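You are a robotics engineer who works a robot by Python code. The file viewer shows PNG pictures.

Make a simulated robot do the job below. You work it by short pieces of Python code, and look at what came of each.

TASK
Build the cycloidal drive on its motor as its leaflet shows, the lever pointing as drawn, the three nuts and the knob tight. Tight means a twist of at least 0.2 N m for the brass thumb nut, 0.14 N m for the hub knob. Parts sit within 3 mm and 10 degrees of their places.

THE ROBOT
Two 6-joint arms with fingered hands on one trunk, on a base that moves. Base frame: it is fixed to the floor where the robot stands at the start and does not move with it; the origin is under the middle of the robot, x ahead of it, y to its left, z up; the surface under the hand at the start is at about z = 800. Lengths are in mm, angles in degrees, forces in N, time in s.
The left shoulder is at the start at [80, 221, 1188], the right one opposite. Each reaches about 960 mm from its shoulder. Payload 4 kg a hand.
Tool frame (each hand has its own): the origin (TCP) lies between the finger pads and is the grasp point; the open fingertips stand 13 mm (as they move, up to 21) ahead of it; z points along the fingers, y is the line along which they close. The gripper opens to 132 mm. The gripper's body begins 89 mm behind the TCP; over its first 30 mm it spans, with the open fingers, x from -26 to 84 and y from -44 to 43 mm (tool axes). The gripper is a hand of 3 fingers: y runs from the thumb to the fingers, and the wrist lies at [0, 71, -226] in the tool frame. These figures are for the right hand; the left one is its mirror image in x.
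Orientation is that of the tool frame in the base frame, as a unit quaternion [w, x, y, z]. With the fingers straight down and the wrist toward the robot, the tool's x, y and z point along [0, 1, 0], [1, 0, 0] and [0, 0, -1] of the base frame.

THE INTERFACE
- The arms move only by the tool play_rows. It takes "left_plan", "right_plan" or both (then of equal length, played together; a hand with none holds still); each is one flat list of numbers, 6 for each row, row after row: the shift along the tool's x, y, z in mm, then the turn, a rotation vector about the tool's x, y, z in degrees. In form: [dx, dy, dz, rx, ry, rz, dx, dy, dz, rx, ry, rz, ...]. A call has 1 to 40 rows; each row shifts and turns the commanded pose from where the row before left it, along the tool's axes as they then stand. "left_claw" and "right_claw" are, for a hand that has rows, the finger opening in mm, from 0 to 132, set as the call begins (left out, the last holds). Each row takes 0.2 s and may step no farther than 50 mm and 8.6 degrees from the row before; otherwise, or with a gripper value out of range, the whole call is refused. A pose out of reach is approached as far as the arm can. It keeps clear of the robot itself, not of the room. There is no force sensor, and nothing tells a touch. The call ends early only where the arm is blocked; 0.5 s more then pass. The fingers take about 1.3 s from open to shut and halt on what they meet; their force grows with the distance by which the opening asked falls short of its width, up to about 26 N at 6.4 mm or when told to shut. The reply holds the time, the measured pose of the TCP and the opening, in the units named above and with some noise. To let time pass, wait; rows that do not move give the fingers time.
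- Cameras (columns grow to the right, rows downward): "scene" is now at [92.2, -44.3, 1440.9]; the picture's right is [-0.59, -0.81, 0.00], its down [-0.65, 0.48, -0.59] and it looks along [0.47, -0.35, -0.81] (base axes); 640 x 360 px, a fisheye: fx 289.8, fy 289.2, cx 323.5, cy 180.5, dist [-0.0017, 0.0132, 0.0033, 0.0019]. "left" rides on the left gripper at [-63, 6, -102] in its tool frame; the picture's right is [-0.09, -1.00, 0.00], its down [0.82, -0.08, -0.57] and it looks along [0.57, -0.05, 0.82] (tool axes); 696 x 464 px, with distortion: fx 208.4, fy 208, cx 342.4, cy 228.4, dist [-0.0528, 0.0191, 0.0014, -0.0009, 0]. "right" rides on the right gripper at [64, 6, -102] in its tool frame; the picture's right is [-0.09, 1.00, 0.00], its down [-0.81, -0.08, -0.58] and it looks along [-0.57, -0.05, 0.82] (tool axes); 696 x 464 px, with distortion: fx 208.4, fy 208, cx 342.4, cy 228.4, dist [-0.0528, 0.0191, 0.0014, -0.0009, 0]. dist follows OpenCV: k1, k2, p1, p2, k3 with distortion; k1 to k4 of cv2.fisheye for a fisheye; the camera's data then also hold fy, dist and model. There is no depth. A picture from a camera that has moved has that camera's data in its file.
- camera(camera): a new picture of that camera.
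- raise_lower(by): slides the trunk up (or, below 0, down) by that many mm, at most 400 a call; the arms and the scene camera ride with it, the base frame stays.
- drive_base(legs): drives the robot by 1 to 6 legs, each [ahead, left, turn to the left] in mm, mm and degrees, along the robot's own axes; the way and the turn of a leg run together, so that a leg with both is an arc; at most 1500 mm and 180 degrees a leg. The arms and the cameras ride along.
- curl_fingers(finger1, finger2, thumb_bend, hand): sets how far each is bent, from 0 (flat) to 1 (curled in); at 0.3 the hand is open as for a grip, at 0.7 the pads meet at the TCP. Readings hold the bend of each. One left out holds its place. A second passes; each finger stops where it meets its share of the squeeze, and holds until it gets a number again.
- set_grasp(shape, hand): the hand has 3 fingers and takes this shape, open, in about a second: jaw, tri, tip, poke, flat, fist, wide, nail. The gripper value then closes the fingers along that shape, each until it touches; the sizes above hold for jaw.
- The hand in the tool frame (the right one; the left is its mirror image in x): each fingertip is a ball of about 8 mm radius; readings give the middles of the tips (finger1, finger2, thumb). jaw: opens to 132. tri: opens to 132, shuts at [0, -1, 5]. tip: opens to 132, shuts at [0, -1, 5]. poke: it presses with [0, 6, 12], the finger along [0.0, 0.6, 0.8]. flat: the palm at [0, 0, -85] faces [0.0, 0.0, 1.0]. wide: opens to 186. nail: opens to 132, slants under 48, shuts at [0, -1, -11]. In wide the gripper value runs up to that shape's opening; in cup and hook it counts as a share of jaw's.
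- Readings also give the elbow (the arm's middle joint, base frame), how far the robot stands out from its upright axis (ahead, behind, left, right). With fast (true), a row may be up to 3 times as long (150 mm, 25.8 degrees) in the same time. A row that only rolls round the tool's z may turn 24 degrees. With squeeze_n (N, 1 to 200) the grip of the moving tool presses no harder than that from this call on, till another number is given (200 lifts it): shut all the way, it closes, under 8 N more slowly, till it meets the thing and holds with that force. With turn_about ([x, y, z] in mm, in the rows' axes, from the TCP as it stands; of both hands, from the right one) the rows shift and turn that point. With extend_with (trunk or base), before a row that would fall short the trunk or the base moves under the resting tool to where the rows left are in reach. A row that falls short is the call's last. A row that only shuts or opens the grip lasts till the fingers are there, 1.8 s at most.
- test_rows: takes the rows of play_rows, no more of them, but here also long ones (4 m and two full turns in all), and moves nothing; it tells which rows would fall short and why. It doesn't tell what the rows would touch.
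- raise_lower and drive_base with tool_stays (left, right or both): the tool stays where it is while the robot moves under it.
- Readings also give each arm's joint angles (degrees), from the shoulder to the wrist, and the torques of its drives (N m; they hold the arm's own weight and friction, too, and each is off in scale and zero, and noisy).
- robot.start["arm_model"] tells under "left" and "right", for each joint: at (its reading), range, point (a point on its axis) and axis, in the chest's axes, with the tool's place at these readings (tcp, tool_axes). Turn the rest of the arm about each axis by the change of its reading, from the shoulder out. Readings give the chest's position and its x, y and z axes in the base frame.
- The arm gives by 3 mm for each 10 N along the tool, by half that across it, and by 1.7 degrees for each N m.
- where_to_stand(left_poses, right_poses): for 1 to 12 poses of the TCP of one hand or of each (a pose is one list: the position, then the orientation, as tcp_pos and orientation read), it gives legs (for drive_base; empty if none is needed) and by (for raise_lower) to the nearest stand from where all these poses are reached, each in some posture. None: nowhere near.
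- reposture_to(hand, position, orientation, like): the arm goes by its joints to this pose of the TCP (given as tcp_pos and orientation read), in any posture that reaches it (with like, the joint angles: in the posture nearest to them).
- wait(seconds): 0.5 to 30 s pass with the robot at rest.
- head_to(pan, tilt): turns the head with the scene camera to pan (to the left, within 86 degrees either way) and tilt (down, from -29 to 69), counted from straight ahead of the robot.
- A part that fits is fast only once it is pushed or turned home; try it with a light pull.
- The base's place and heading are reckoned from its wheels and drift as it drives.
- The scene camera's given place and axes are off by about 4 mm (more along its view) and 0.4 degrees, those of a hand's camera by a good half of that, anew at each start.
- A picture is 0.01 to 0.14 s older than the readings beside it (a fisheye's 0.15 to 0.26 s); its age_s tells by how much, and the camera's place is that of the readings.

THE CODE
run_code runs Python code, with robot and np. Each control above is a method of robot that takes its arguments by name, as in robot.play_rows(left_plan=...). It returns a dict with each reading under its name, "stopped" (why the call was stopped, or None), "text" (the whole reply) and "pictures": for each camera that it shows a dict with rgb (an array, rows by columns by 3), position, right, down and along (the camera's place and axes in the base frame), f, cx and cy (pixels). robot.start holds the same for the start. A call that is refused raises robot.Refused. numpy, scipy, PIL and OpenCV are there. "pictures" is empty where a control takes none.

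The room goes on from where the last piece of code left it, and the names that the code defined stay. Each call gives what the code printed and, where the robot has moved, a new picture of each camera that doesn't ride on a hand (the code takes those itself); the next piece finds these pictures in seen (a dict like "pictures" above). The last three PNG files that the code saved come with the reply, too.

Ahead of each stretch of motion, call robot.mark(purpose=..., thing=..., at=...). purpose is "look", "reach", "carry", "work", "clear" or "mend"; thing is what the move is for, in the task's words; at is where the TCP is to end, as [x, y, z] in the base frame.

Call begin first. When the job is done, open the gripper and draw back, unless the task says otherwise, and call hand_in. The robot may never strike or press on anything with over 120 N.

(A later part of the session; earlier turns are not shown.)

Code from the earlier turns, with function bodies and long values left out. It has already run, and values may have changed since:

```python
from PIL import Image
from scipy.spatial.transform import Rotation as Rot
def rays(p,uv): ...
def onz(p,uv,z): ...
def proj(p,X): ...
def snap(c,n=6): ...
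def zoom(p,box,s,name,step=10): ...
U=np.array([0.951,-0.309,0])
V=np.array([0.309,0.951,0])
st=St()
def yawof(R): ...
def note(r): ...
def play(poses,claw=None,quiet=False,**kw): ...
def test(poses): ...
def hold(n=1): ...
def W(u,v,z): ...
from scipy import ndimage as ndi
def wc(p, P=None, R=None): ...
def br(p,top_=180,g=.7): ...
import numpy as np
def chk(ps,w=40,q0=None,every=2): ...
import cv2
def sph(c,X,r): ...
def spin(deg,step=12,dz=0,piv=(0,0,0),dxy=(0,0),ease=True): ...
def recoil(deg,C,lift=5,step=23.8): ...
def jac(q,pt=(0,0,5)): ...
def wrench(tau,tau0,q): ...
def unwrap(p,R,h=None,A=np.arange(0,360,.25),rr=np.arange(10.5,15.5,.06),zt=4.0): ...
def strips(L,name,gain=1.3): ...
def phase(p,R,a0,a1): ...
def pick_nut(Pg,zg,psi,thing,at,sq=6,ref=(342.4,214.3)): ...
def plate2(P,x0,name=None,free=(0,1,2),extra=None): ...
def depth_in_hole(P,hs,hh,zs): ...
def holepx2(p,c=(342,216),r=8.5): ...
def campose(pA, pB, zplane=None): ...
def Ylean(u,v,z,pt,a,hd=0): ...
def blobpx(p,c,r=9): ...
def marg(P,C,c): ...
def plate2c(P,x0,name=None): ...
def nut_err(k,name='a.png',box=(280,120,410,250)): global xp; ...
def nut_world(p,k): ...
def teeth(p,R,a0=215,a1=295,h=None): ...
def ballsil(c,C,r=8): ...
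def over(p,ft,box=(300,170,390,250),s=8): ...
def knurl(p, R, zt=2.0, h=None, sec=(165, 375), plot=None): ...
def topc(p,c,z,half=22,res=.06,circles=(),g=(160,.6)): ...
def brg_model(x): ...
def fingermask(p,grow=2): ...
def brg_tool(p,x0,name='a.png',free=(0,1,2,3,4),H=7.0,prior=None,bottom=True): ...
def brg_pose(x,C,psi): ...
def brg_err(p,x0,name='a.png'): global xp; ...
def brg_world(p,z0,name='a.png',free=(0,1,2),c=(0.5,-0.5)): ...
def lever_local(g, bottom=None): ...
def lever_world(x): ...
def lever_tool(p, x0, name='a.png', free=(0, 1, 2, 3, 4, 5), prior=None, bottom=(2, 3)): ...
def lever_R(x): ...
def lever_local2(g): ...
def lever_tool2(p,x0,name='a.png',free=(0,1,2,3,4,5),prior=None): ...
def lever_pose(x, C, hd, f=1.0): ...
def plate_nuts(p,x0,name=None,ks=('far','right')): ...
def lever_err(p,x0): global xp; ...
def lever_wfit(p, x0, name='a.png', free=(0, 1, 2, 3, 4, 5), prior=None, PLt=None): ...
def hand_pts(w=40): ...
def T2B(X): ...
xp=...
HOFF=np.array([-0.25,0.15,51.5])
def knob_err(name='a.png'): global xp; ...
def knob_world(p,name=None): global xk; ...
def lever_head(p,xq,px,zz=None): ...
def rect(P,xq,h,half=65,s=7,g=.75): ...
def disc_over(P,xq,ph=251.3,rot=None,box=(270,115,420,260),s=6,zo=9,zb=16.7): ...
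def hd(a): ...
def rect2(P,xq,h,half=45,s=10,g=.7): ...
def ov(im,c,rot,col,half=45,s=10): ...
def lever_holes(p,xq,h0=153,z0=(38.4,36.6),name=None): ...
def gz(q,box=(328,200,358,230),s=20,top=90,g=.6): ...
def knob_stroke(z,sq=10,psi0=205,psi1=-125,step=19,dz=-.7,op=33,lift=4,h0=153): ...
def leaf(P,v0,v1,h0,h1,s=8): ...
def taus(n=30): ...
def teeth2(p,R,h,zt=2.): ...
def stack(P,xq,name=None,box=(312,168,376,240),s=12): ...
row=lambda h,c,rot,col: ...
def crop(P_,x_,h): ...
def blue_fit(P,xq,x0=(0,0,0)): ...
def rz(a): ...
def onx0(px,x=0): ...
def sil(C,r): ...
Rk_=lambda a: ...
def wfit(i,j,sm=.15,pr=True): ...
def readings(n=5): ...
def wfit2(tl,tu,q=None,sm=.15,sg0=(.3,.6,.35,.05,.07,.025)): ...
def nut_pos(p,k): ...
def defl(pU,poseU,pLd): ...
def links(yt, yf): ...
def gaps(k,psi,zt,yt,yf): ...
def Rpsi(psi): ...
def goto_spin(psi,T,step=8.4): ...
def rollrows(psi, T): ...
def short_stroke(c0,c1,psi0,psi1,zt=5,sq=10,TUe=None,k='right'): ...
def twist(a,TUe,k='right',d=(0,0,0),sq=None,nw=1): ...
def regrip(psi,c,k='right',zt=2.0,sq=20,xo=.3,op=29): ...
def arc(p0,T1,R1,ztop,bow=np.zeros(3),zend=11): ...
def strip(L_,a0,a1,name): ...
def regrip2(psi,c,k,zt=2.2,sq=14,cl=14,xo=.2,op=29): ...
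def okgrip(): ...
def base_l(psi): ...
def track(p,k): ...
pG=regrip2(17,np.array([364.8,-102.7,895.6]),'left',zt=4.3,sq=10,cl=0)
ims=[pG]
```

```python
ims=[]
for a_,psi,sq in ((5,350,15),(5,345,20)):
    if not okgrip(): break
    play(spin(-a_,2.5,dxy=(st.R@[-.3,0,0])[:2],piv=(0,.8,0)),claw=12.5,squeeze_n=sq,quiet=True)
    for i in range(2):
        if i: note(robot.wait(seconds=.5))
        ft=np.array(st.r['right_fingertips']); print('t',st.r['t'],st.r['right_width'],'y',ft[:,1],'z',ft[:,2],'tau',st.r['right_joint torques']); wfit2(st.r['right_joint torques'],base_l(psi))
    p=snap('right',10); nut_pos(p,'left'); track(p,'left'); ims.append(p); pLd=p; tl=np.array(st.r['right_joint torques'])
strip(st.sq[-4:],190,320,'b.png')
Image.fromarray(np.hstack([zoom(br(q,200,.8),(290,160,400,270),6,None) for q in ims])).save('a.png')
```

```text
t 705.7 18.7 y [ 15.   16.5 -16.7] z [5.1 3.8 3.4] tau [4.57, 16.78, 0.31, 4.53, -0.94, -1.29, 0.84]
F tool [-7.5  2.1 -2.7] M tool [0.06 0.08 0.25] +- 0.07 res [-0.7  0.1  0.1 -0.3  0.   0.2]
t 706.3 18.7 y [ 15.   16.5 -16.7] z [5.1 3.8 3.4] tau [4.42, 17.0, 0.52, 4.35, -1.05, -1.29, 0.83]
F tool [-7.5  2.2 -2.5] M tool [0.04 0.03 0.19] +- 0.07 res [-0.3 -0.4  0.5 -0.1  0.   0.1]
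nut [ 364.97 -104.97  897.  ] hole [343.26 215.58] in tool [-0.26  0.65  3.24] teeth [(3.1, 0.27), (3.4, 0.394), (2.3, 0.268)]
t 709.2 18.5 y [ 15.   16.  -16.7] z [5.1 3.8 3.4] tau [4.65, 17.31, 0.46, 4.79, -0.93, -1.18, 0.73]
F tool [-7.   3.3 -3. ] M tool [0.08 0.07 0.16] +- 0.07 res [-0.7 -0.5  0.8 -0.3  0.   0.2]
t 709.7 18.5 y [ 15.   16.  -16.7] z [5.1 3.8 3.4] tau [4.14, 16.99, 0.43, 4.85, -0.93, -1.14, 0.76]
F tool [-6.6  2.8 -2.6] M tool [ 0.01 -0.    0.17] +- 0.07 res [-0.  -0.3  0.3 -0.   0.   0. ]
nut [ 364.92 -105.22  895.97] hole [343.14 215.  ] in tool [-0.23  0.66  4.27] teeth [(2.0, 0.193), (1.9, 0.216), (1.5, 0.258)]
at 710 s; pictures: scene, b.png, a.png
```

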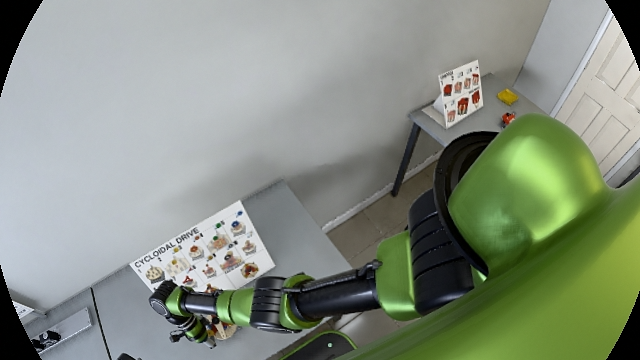

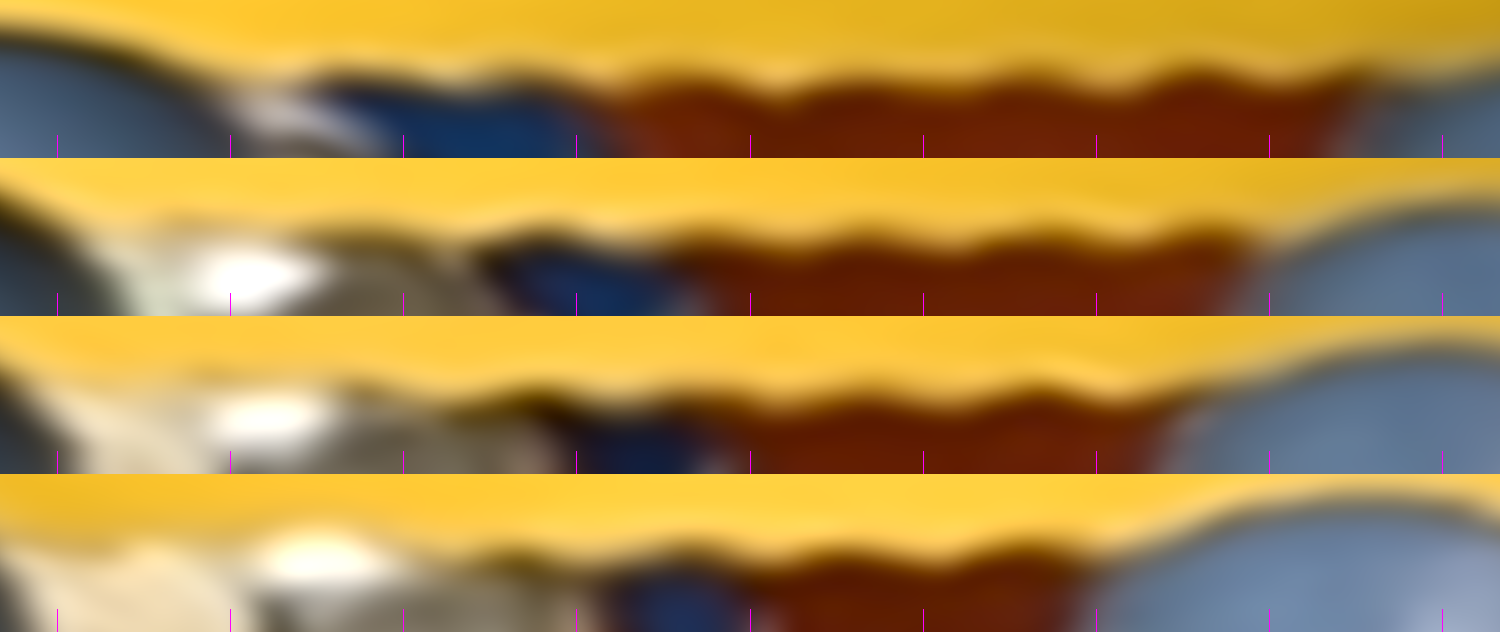

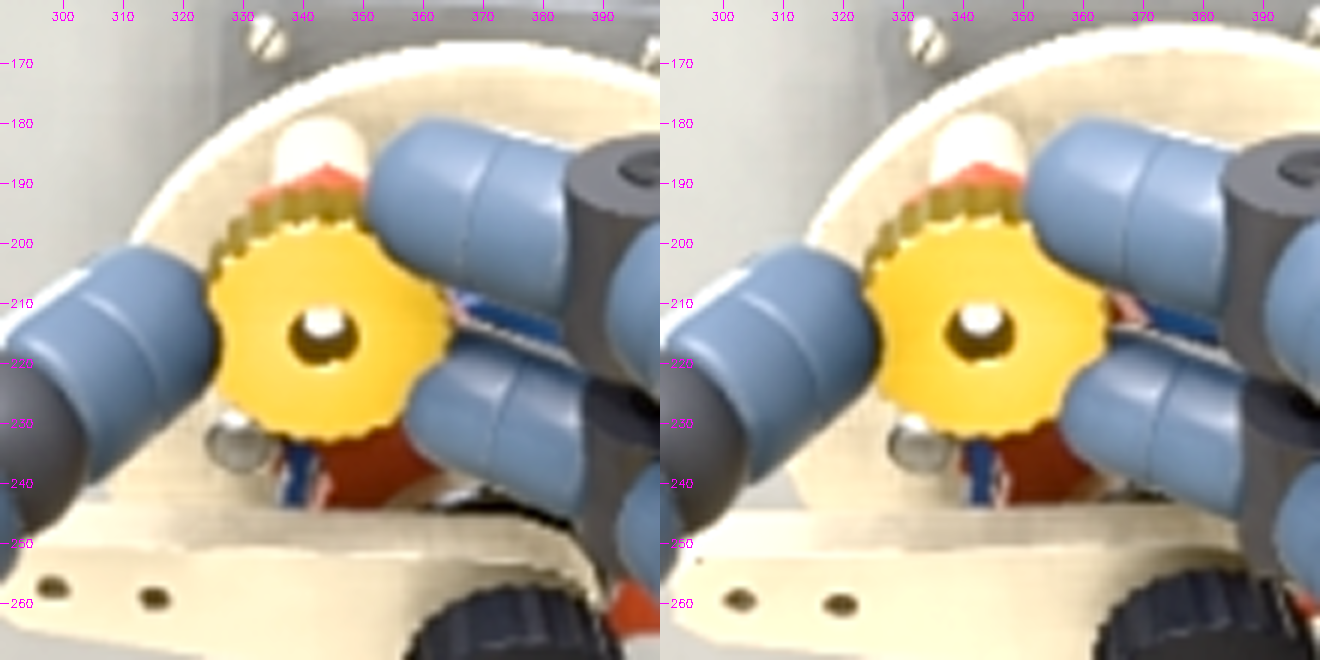

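```python
print(st.r['text'][:1500])
up=[(st.p+[0,0,8*(i+1)],st.R.copy()) for i in range(10)]
print(test(up))
chk(up)
```

```text
t: 709.7
left_tcp_pos: [357.2, 132.6, 997.4]
left_orientation: [0.033, 0.782, 0.573, 0.245]
left_width: 131.9
left_shape: jaw
left_bend: [0.3, 0.3, 0.3]
left_fingertips: [[-11.8, 73.7, 4.3], [11.8, 74.1, 5.3], [0.2, -75.5, 4.3]]
left_joint angles: [33.0, -23.5, 0.0, 123.5, -27.6, -106.2, -32.1]
left_joint torques: [0.13, 0.79, -0.1, 8.0, -0.29, 0.05, 0.02]
left_elbow: [-7.5, -36.8, 1199.1]
right_tcp_pos: [362.7, -106.2, 901.4]
right_orientation: [-0.001, 0.793, 0.609, 0.0]
right_width: 18.5
right_shape: jaw
right_bend: [0.66, 0.66, 0.65]
right_fingertips: [[11.8, 15.0, 5.1], [-12.2, 16.0, 3.8], [-0.1, -16.7, 3.4]]
right_joint angles: [-50.7, 32.4, 0.0, 41.2, 29.3, -101.2, 46.7]
right_joint torques: [4.14, 16.99, 0.43, 4.85, -0.93, -1.14, 0.76]
right_elbow: [165.6, -301.8, 1261.4]
trunk travel left (down, up): [-809.0, 31.0]
robot x, y, heading: [-35.4, -192.1, -17.7]
stands out: [496.0, 290.0, 449.0, 318.0]
chest position: [-37.1, -190.7, 1558.0]
chest axes: [[0.9535, -0.3012, -0.0011], [0.3012, 0.9535, -0.0022], [0.0017, 0.0018, 1.0]]
head pan, tilt: [-36.0, 53.9]
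right hand would fall short: row 10 (row 10: joint 5 at its end (1 is at the shoulder); short by 5.0 mm and 0.0 degrees; no clear posture reaches the last pose from here; it does with the base 100.0 mm ahead and 0.0 to the left; it does with the tool turned by [14.0, -4.0, 0.0] degrees about the base axes; with extend_with the robot looks for a place from which the rows are in reach)
right fingertips at the last pose, as now bent (base frame): [[381.0, -101.0, 977.0], [375.0, -125.0, 978.0], [347.0, -104.0, 978.0]]
0 [379.  13. 908.] 363 [ -51.   33.   39.   29. -100.   46.] e 0.0 j 2 [119, 159, 330]
2 [379.  13. 924.] 363 [ -51.   32.   45.   30. -104.   48.] e 0.0 j 3 [127, 167, 330]
4 [379.  13. 940.] 363 [ -51.   30.   50.   30. -107.   50.] e 0.0 j 2 [135, 176, 330]
6 [379.  13. 956.] 363 [ -51.   29.   54.   31. -110.   52.] e 0.0 j 2 [143, 184, 330]
8 [379.  13. 972.] 363 [ -51.   29.   58.   31. -113.   54.] e 0.0 j 2 [152, 192, 330]
9 [379.  13. 980.] 363 [ -51.   28.   60.   32. -114.   55.] e 0.0 j 2 [156, 197, 330]
min {'hand': np.float64(119.0), 'arm': np.float64(159.0), 'wall': np.float64(330.0)} worst 0.0
at 712 s; pictures: scene
```

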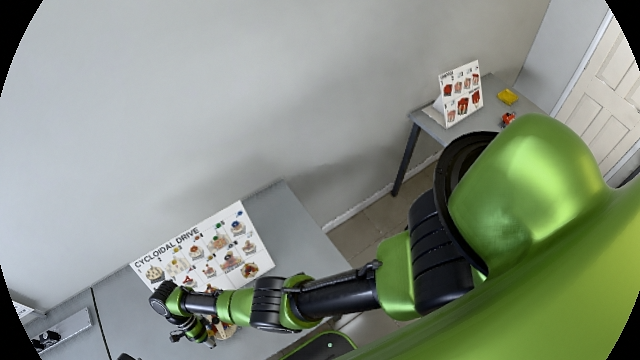

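```python
pL2=snap('right')
robot.mark(purpose='clear',thing='left brass thumb nut',at=[float(v) for v in st.p+[0,0,64]])
play(hold(2),claw=30)
pO=snap('right')
tu=np.array(st.r['right_joint torques'])
print(st.r['right_fingertips'])
wfit2(tl,tu)
defl(pO,(st.p.copy(),st.R.copy()),pL2)
from PIL import Image
Image.fromarray(np.hstack([pL2['rgb'],pO['rgb']])).save('o.png')
```

```text
t 715.9 stop None tcp [ 362.7 -109.2  901.3] d [-1.6 -4.4  1.1] drot [-0.23  0.11 -0.27] yaw 344.7 w 28.3 q [-50.6, 32.2, 0.0, 41.4, 29.2, -101.3, 47.0] tau [0.65, 17.96, 0.46, 5.07, 0.39, -0.43, -0.01] chest [-37.4, -192.4, 1558.5]
[[11.4, 21.7, 5.2], [-12.5, 21.6, 6.0], [0.0, -23.8, 4.5]]
F tool [-6.8  2.8 -2.9] M tool [0.03 0.05 0.22] +- 0.07 res [-0.4  0.5 -0.4 -0.2  0.   0.1]
287 feat; shift [-0.49  2.41 -0.27] turn [ 0.35 -0.35  0.66] rms 0.18
deflection [-0.49  2.41 -0.27] [ 0.35 -0.35  0.66]
at 716 s; pictures: scene, o.png
```

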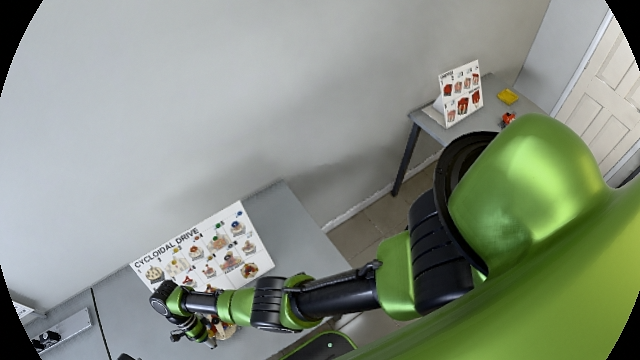

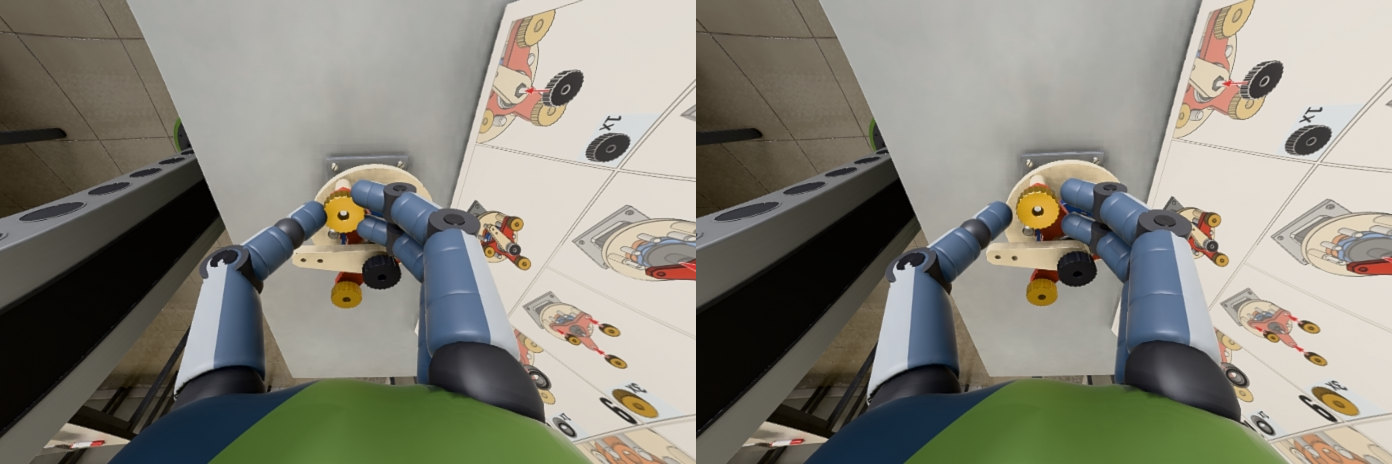

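```python
p0=st.p.copy()
play([(p0+[0,0,z],st.R.copy()) for z in (6,16,30,46,60)])
pF=snap('right')
Image.fromarray(pF['rgb']).resize((1392,928),Image.LANCZOS).save('f.png')
```

```text
t 718.2 stop None tcp [ 362.5 -109.3  962.6] d [-1.8 -4.5  2.4] drot [-0.16  0.02 -0.27] yaw 344.7 w 29.0 q [-50.6, 28.0, 0.0, 59.0, 31.3, -112.8, 54.1] tau [0.53, 17.58, 0.34, 5.48, 0.4, -0.44, -0.01] chest [-37.5, -192.5, 1558.5]
at 718 s; pictures: scene, f.png
```

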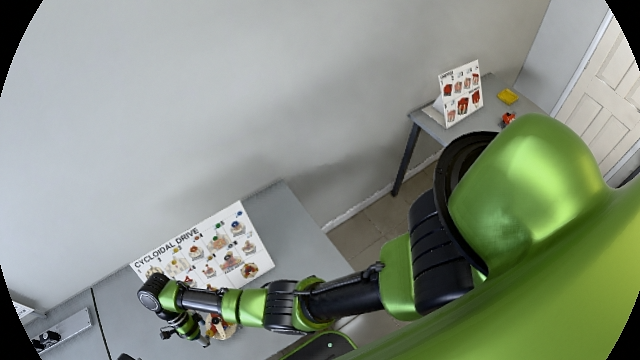

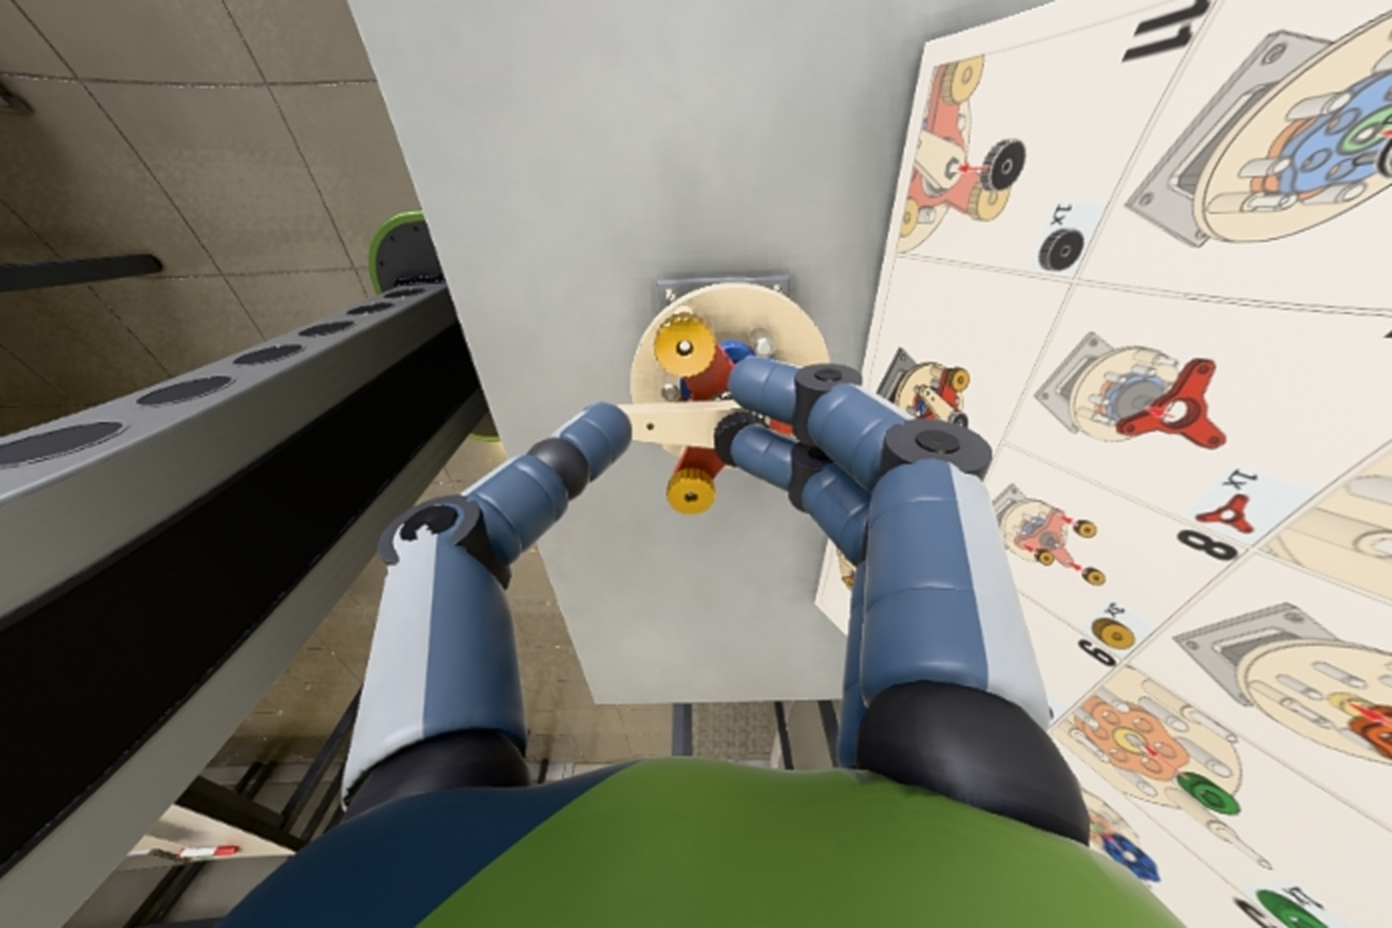

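```python
sp_=st.p.copy(); st.p=p0.copy()
xq=plate2c(wc(pO),xp); print('plate',xq)
P=wc(pO)
g=ndi.gaussian_filter(pO['rgb'].astype(float).mean(-1),.7); px=[]
for u in ([321,260.],[303,259.]):
    c=np.array(u)
    for it in range(5):
        yy,xx=np.mgrid[int(c[1])-5:int(c[1])+7,int(c[0])-5:int(c[0])+7]; d=np.hypot(xx-c[0],yy-c[1]); G=g[yy,xx]; w=np.clip(np.median(G[(d>3.3)&(d<4.8)])-G-8,0,None)*(d<3.8); c=np.array([(w*xx).sum(),(w*yy).sum()])/w.sum()
    X=onz(P,c,xq[2]+41.5); v=X[:2]-xq[:2]-HOFF[:2]; px.append(X); print(c.round(1),np.linalg.norm(v).round(1),np.degrees(np.arctan2(v[1],v[0])).round(1))
v=px[1]-px[0]; print('hole line',np.degrees(np.arctan2(v[1],v[0])).round(1))
zoom(pO,(270,140,450,320),5,'z.png')
st.p=sp_
# way back: up, toward the robot, fingers tipping forward
def way(dU,dV,dz,tilt,n=6):
    out=[]
    for i in range(n):
        s=(i+1)/n; e=s*s*(3-2*s)*.5+s*.5
        out.append((st.p+U*dU*e*s**.5+V*dV*e+np.array([0,0,dz*e]),Rot.from_rotvec(-V*np.radians(tilt)*e).as_matrix()@st.R))
    return out
for a in [(-70,0,70,25),(-60,-20,70,28),(-50,0,60,20)]:
    ps=way(*a); print(a,test(ps)[:300]); chk(ps,w=100,every=5)
```

```text
plate [ 374.93 -147.7   853.46   55.  ]
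[318.  257.7] 41.4 158.9
[301.3 256.6] 53.1 158.0
hole line 155.0
(-70, 0, 70, 25) every row is in reach
right fingertips at the last pose, as now bent (base frame): [[321.0, -81.0, 1036.0], [316.0, -104.0, 1037.0], [277.0, -82.0, 1018.0]]
0 [375.  13. 969.] 363 [ -52.   27.   61.   29. -111.   55.] e 0.0 j 2 [129, 205, 345]
5 [ 309.   13. 1030.] 363 [ -68.   14.   92.   14. -112.   70.] e 0.0 j 3 [233, 374, 457]
min {'hand': np.float64(129.0), 'arm': np.float64(205.0), 'wall': np.float64(345.0)} worst 0.0
(-60, -20, 70, 28) every row is in reach
right fingertips at the last pose, as now bent (base frame): [[324.0, -103.0, 1037.0], [318.0, -126.0, 1038.0], [281.0, -104.0, 1017.0]]
0 [376.  10. 969.] 363 [ -52.   26.   62.   29. -111.   55.] e 0.0 j 3 [128, 206, 346]
5 [ 319.   -7. 1030.] 363 [ -67.   11.   95.   11. -112.   69.] e 0.0 j 3 [227, 375, 449]
min {'hand': np.float64(128.0), 'arm': np.float64(206.0), 'wall': np.float64(346.0)} worst 0.0
(-50, 0, 60, 20) every row is in reach
right fingertips at the last pose, as now bent (base frame): [[340.0, -87.0, 1024.0], [335.0, -111.0, 1025.0], [295.0, -88.0, 1010.0]]
0 [376.  13. 967.] 363 [ -52.   27.   60.   30. -111.   54.] e 0.0 j 2 [127, 201, 342]
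5 [ 329.   13. 1020.] 363 [ -63.   16.   87.   18. -113.   67.] e 0.0 j 3 [207, 335, 436]
min {'hand': np.float64(127.0), 'arm': np.float64(201.0), 'wall': np.float64(342.0)} worst 0.0
at 718 s; pictures: scene, z.png
```

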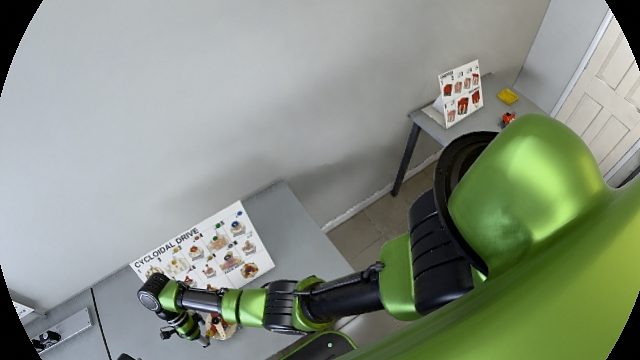

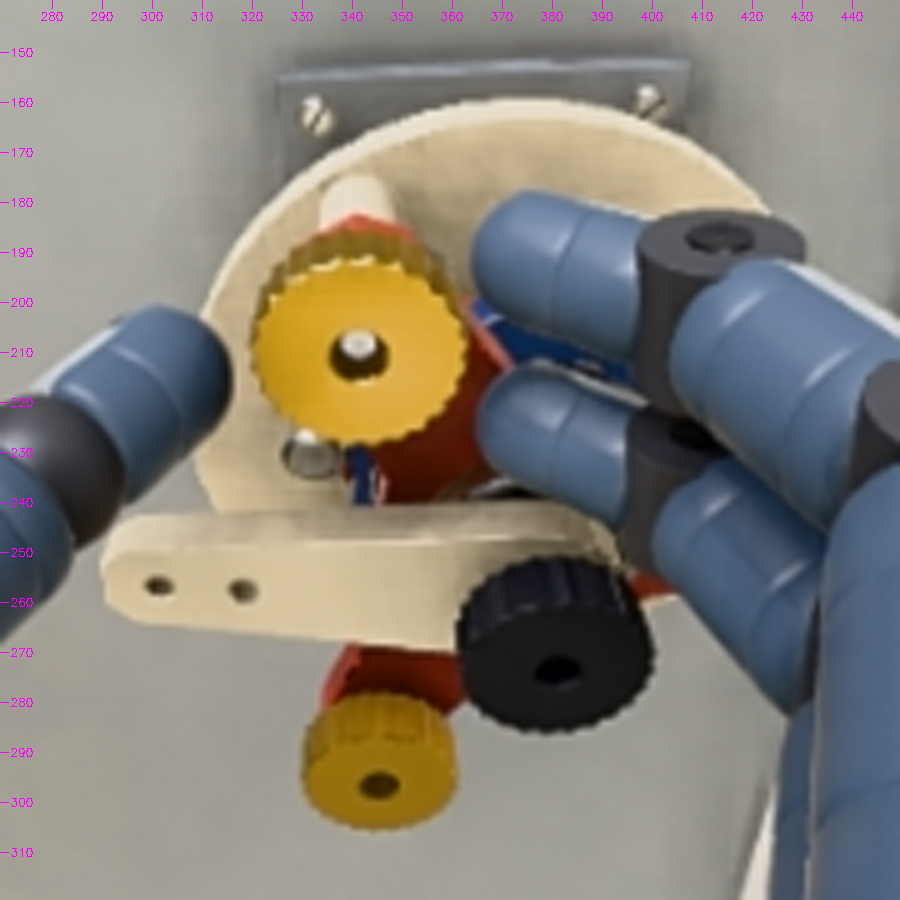

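```python
ps=way(-70,-10,75,25,n=7)
print(test(ps)[:100])
robot.mark(purpose='clear',thing='cycloidal drive',at=[float(v) for v in ps[-1][0]])
play(ps,claw=132)
pE=snap('right'); pS=snap('scene'); pLft=snap('left')
Image.fromarray(pE['rgb']).resize((1392,928),Image.LANCZOS).save('f.png')
Image.fromarray(pLft['rgb']).resize((1392,928),Image.LANCZOS).save('l.png')
print(st.r['right_width'],st.r['left_width'])
```

```text
every row is in reach
right fingertips at the last pose, as now bent (base frame): [[318.0, -91.0, 1
t 720.3 stop None tcp [ 294.7  -94.5 1034.4] d [ 0.  -1.8 -0.8] drot [ 0.19 -0.13 -0.27] yaw 344.9 w 131.3 q [-67.0, 12.2, 0.0, 96.1, 14.5, -115.0, 70.5] tau [0.42, 13.1, 0.37, 5.77, 0.17, -0.2, 0.05] chest [-38.6, -191.4, 1557.0]
131.3 131.9
at 720 s; pictures: scene, f.png, l.png
```

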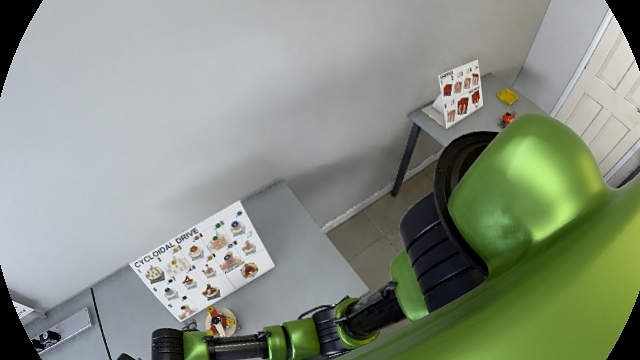

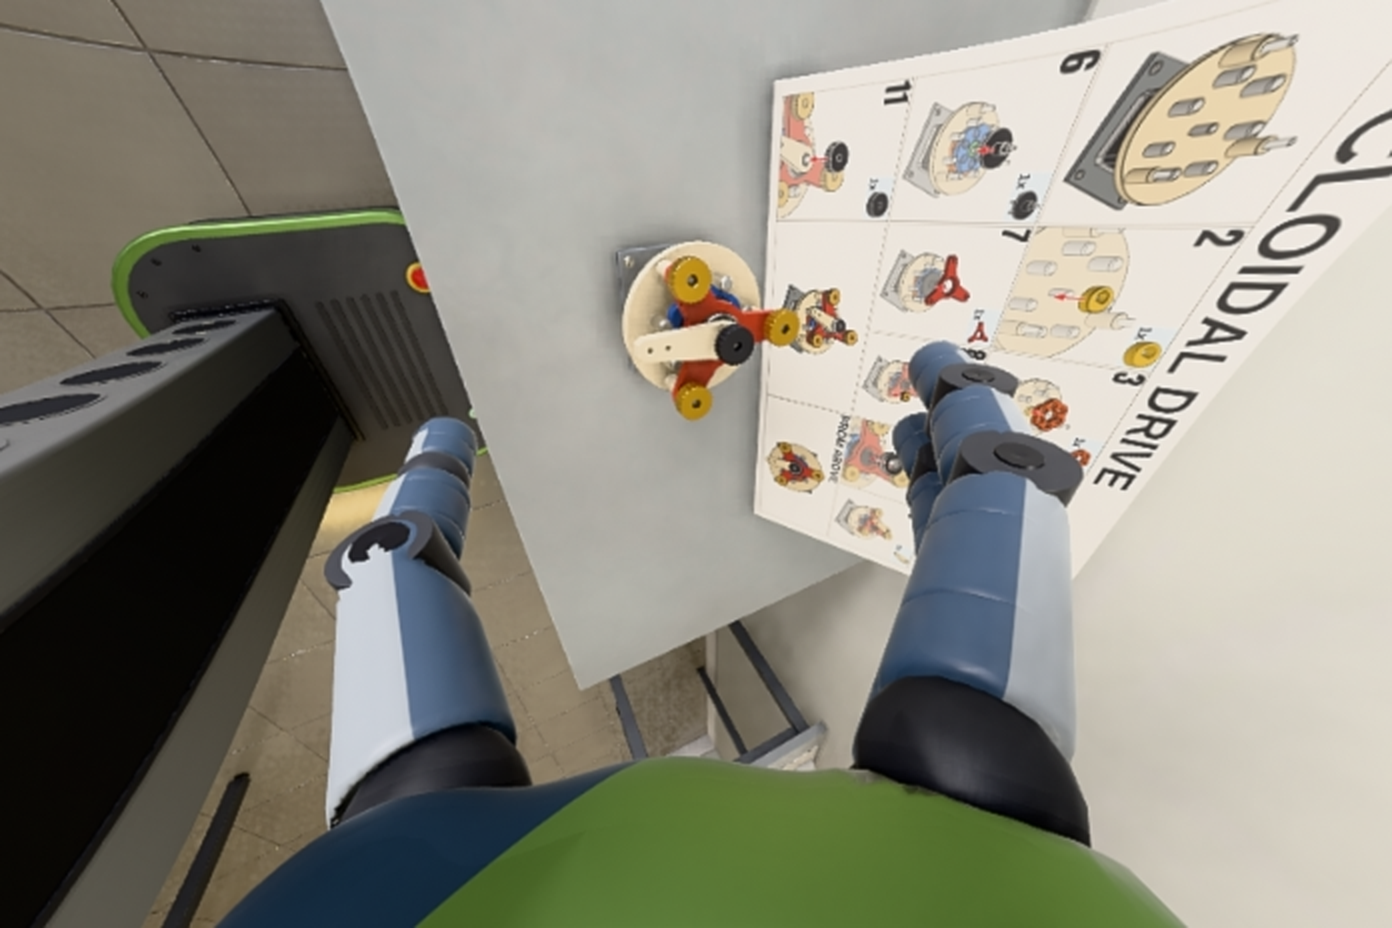

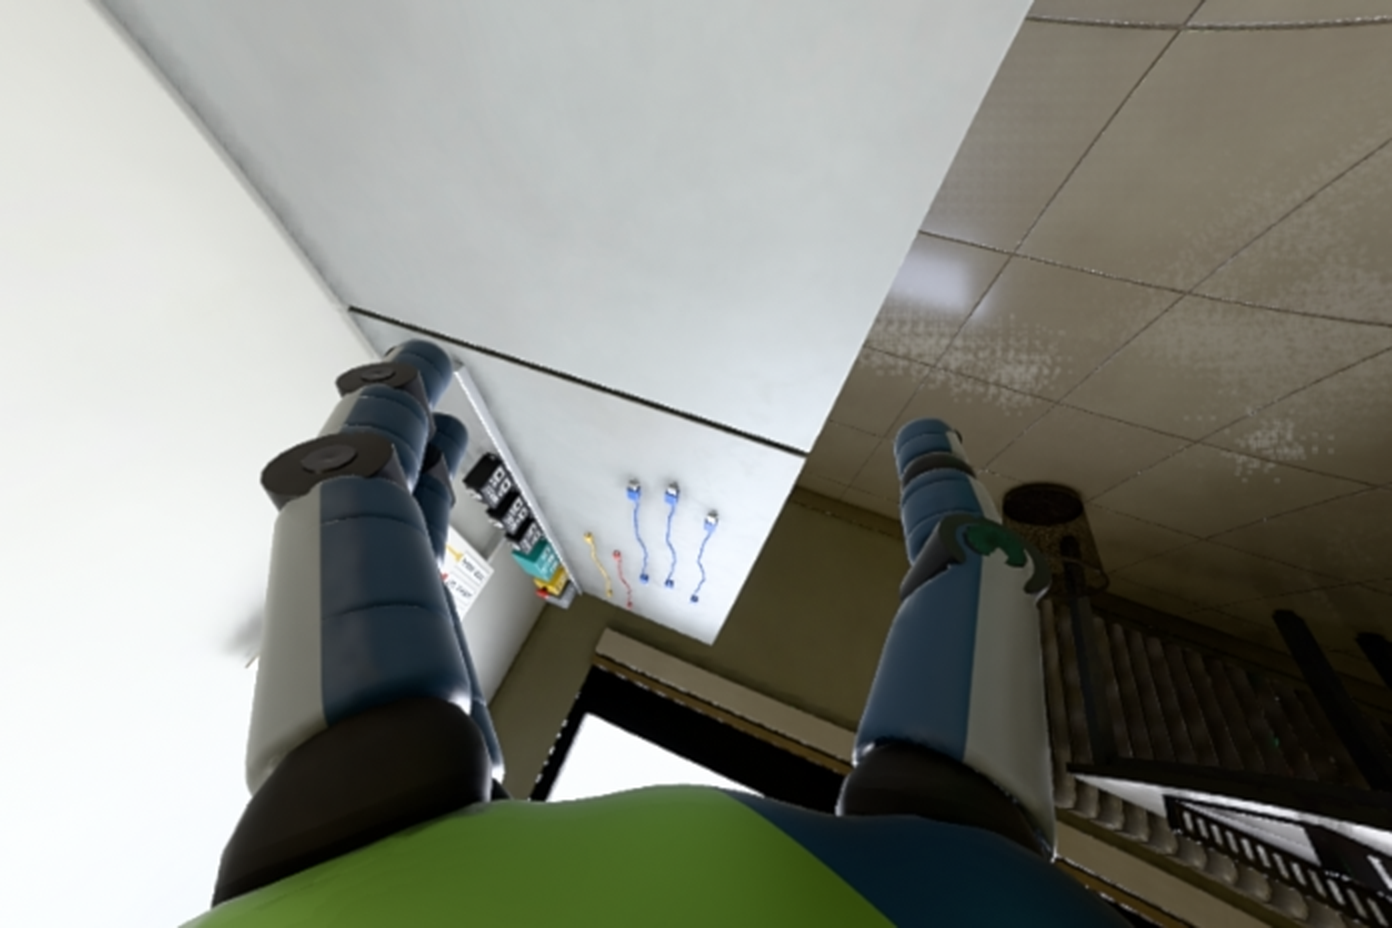

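```python
pE=snap('right',12); P=wc(pE); xq=plate2c(P,xp); print(xq)
# top view of the real drive at lever height
s=6; n=150
a=(np.arange(n*s)/s-n/2)
A,B=np.meshgrid(a,a)
X=xq[:3]+(-A.ravel()[:,None])*V+(-B.ravel()[:,None])*U+[0,0,42]
u=proj(P,X); im1=cv2.remap(pE['rgb'],u[:,0].reshape(A.shape).astype(np.float32),u[:,1].reshape(A.shape).astype(np.float32),cv2.INTER_CUBIC)
# leaflet's "from above"
o=P['position']; d=rays(P,np.array([398.,234.]))[0]; e2=W(652,0,1059)-W(498,0,800.5); e2/=np.linalg.norm(e2); nn=np.cross(e2,V); c=o+d*((W(498,0,800.5)-o)@nn)/(d@nn)
X=c+(-A.ravel()[:,None])*V*.8+(-B.ravel()[:,None])*e2*.8
u=proj(P,X); im2=cv2.remap(pE['rgb'],u[:,0].reshape(A.shape).astype(np.float32),u[:,1].reshape(A.shape).astype(np.float32),cv2.INTER_CUBIC)
Image.fromarray(np.hstack([im1,im2])).save('cmp.png')
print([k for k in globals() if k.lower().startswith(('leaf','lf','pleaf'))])
```

```text
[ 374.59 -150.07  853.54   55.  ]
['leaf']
at 720 s; pictures: cmp.png
```

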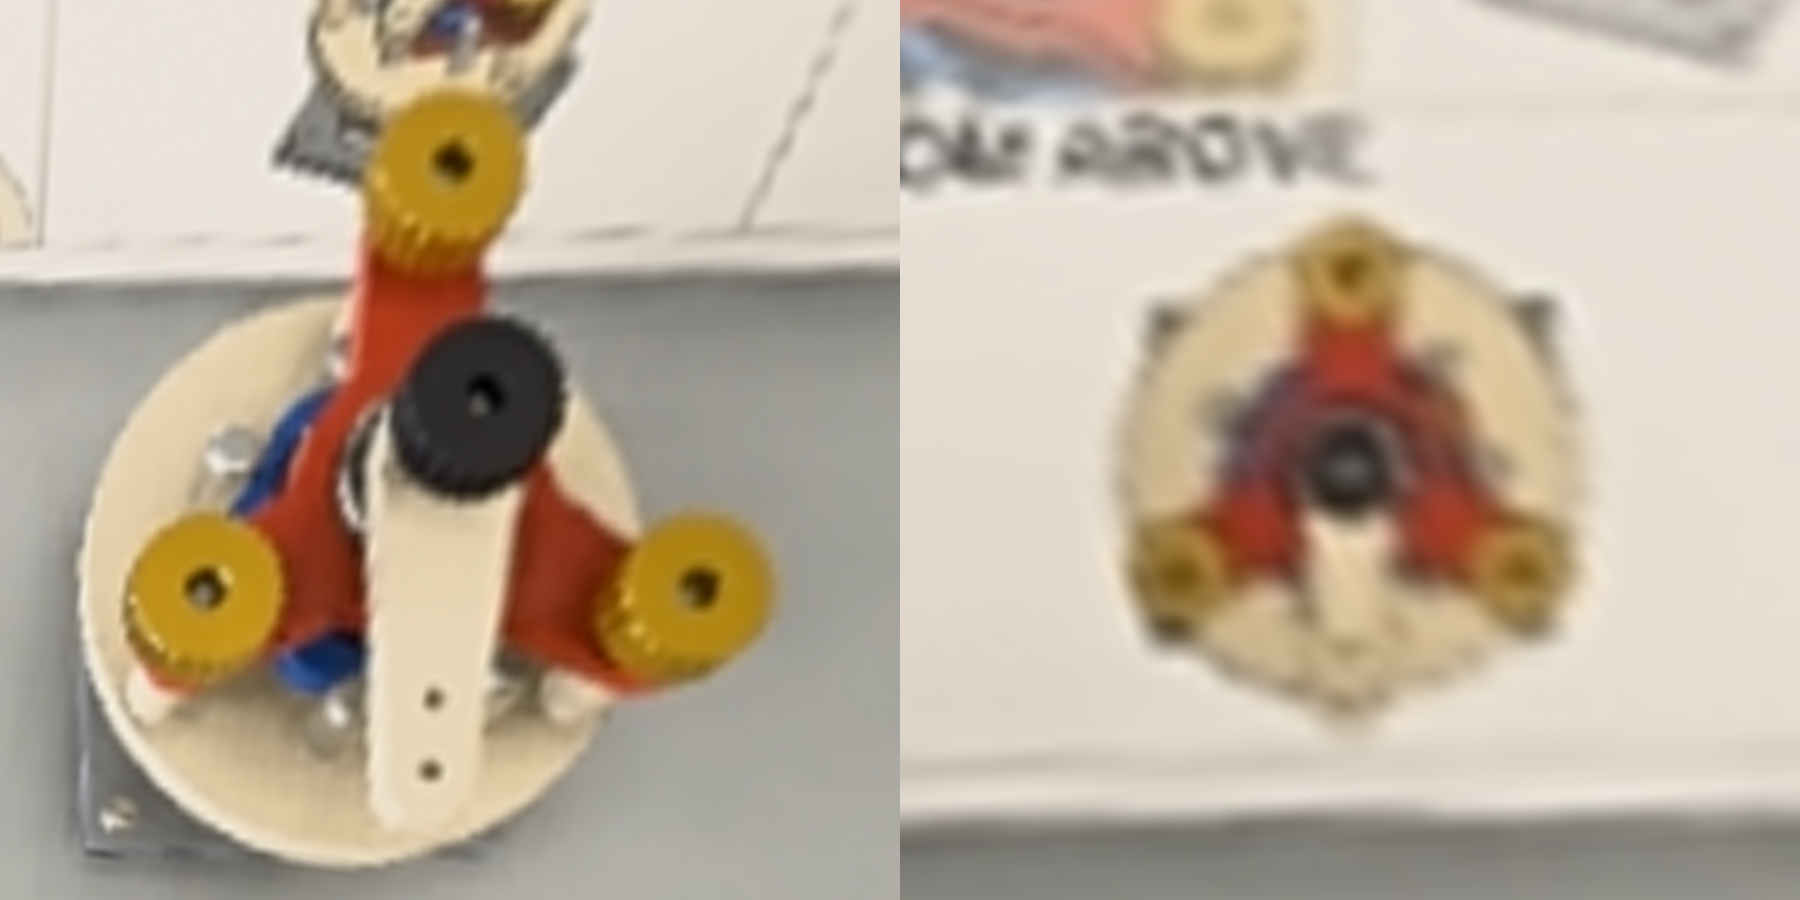

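Request:
hand_in()

```text
Handed in.
```

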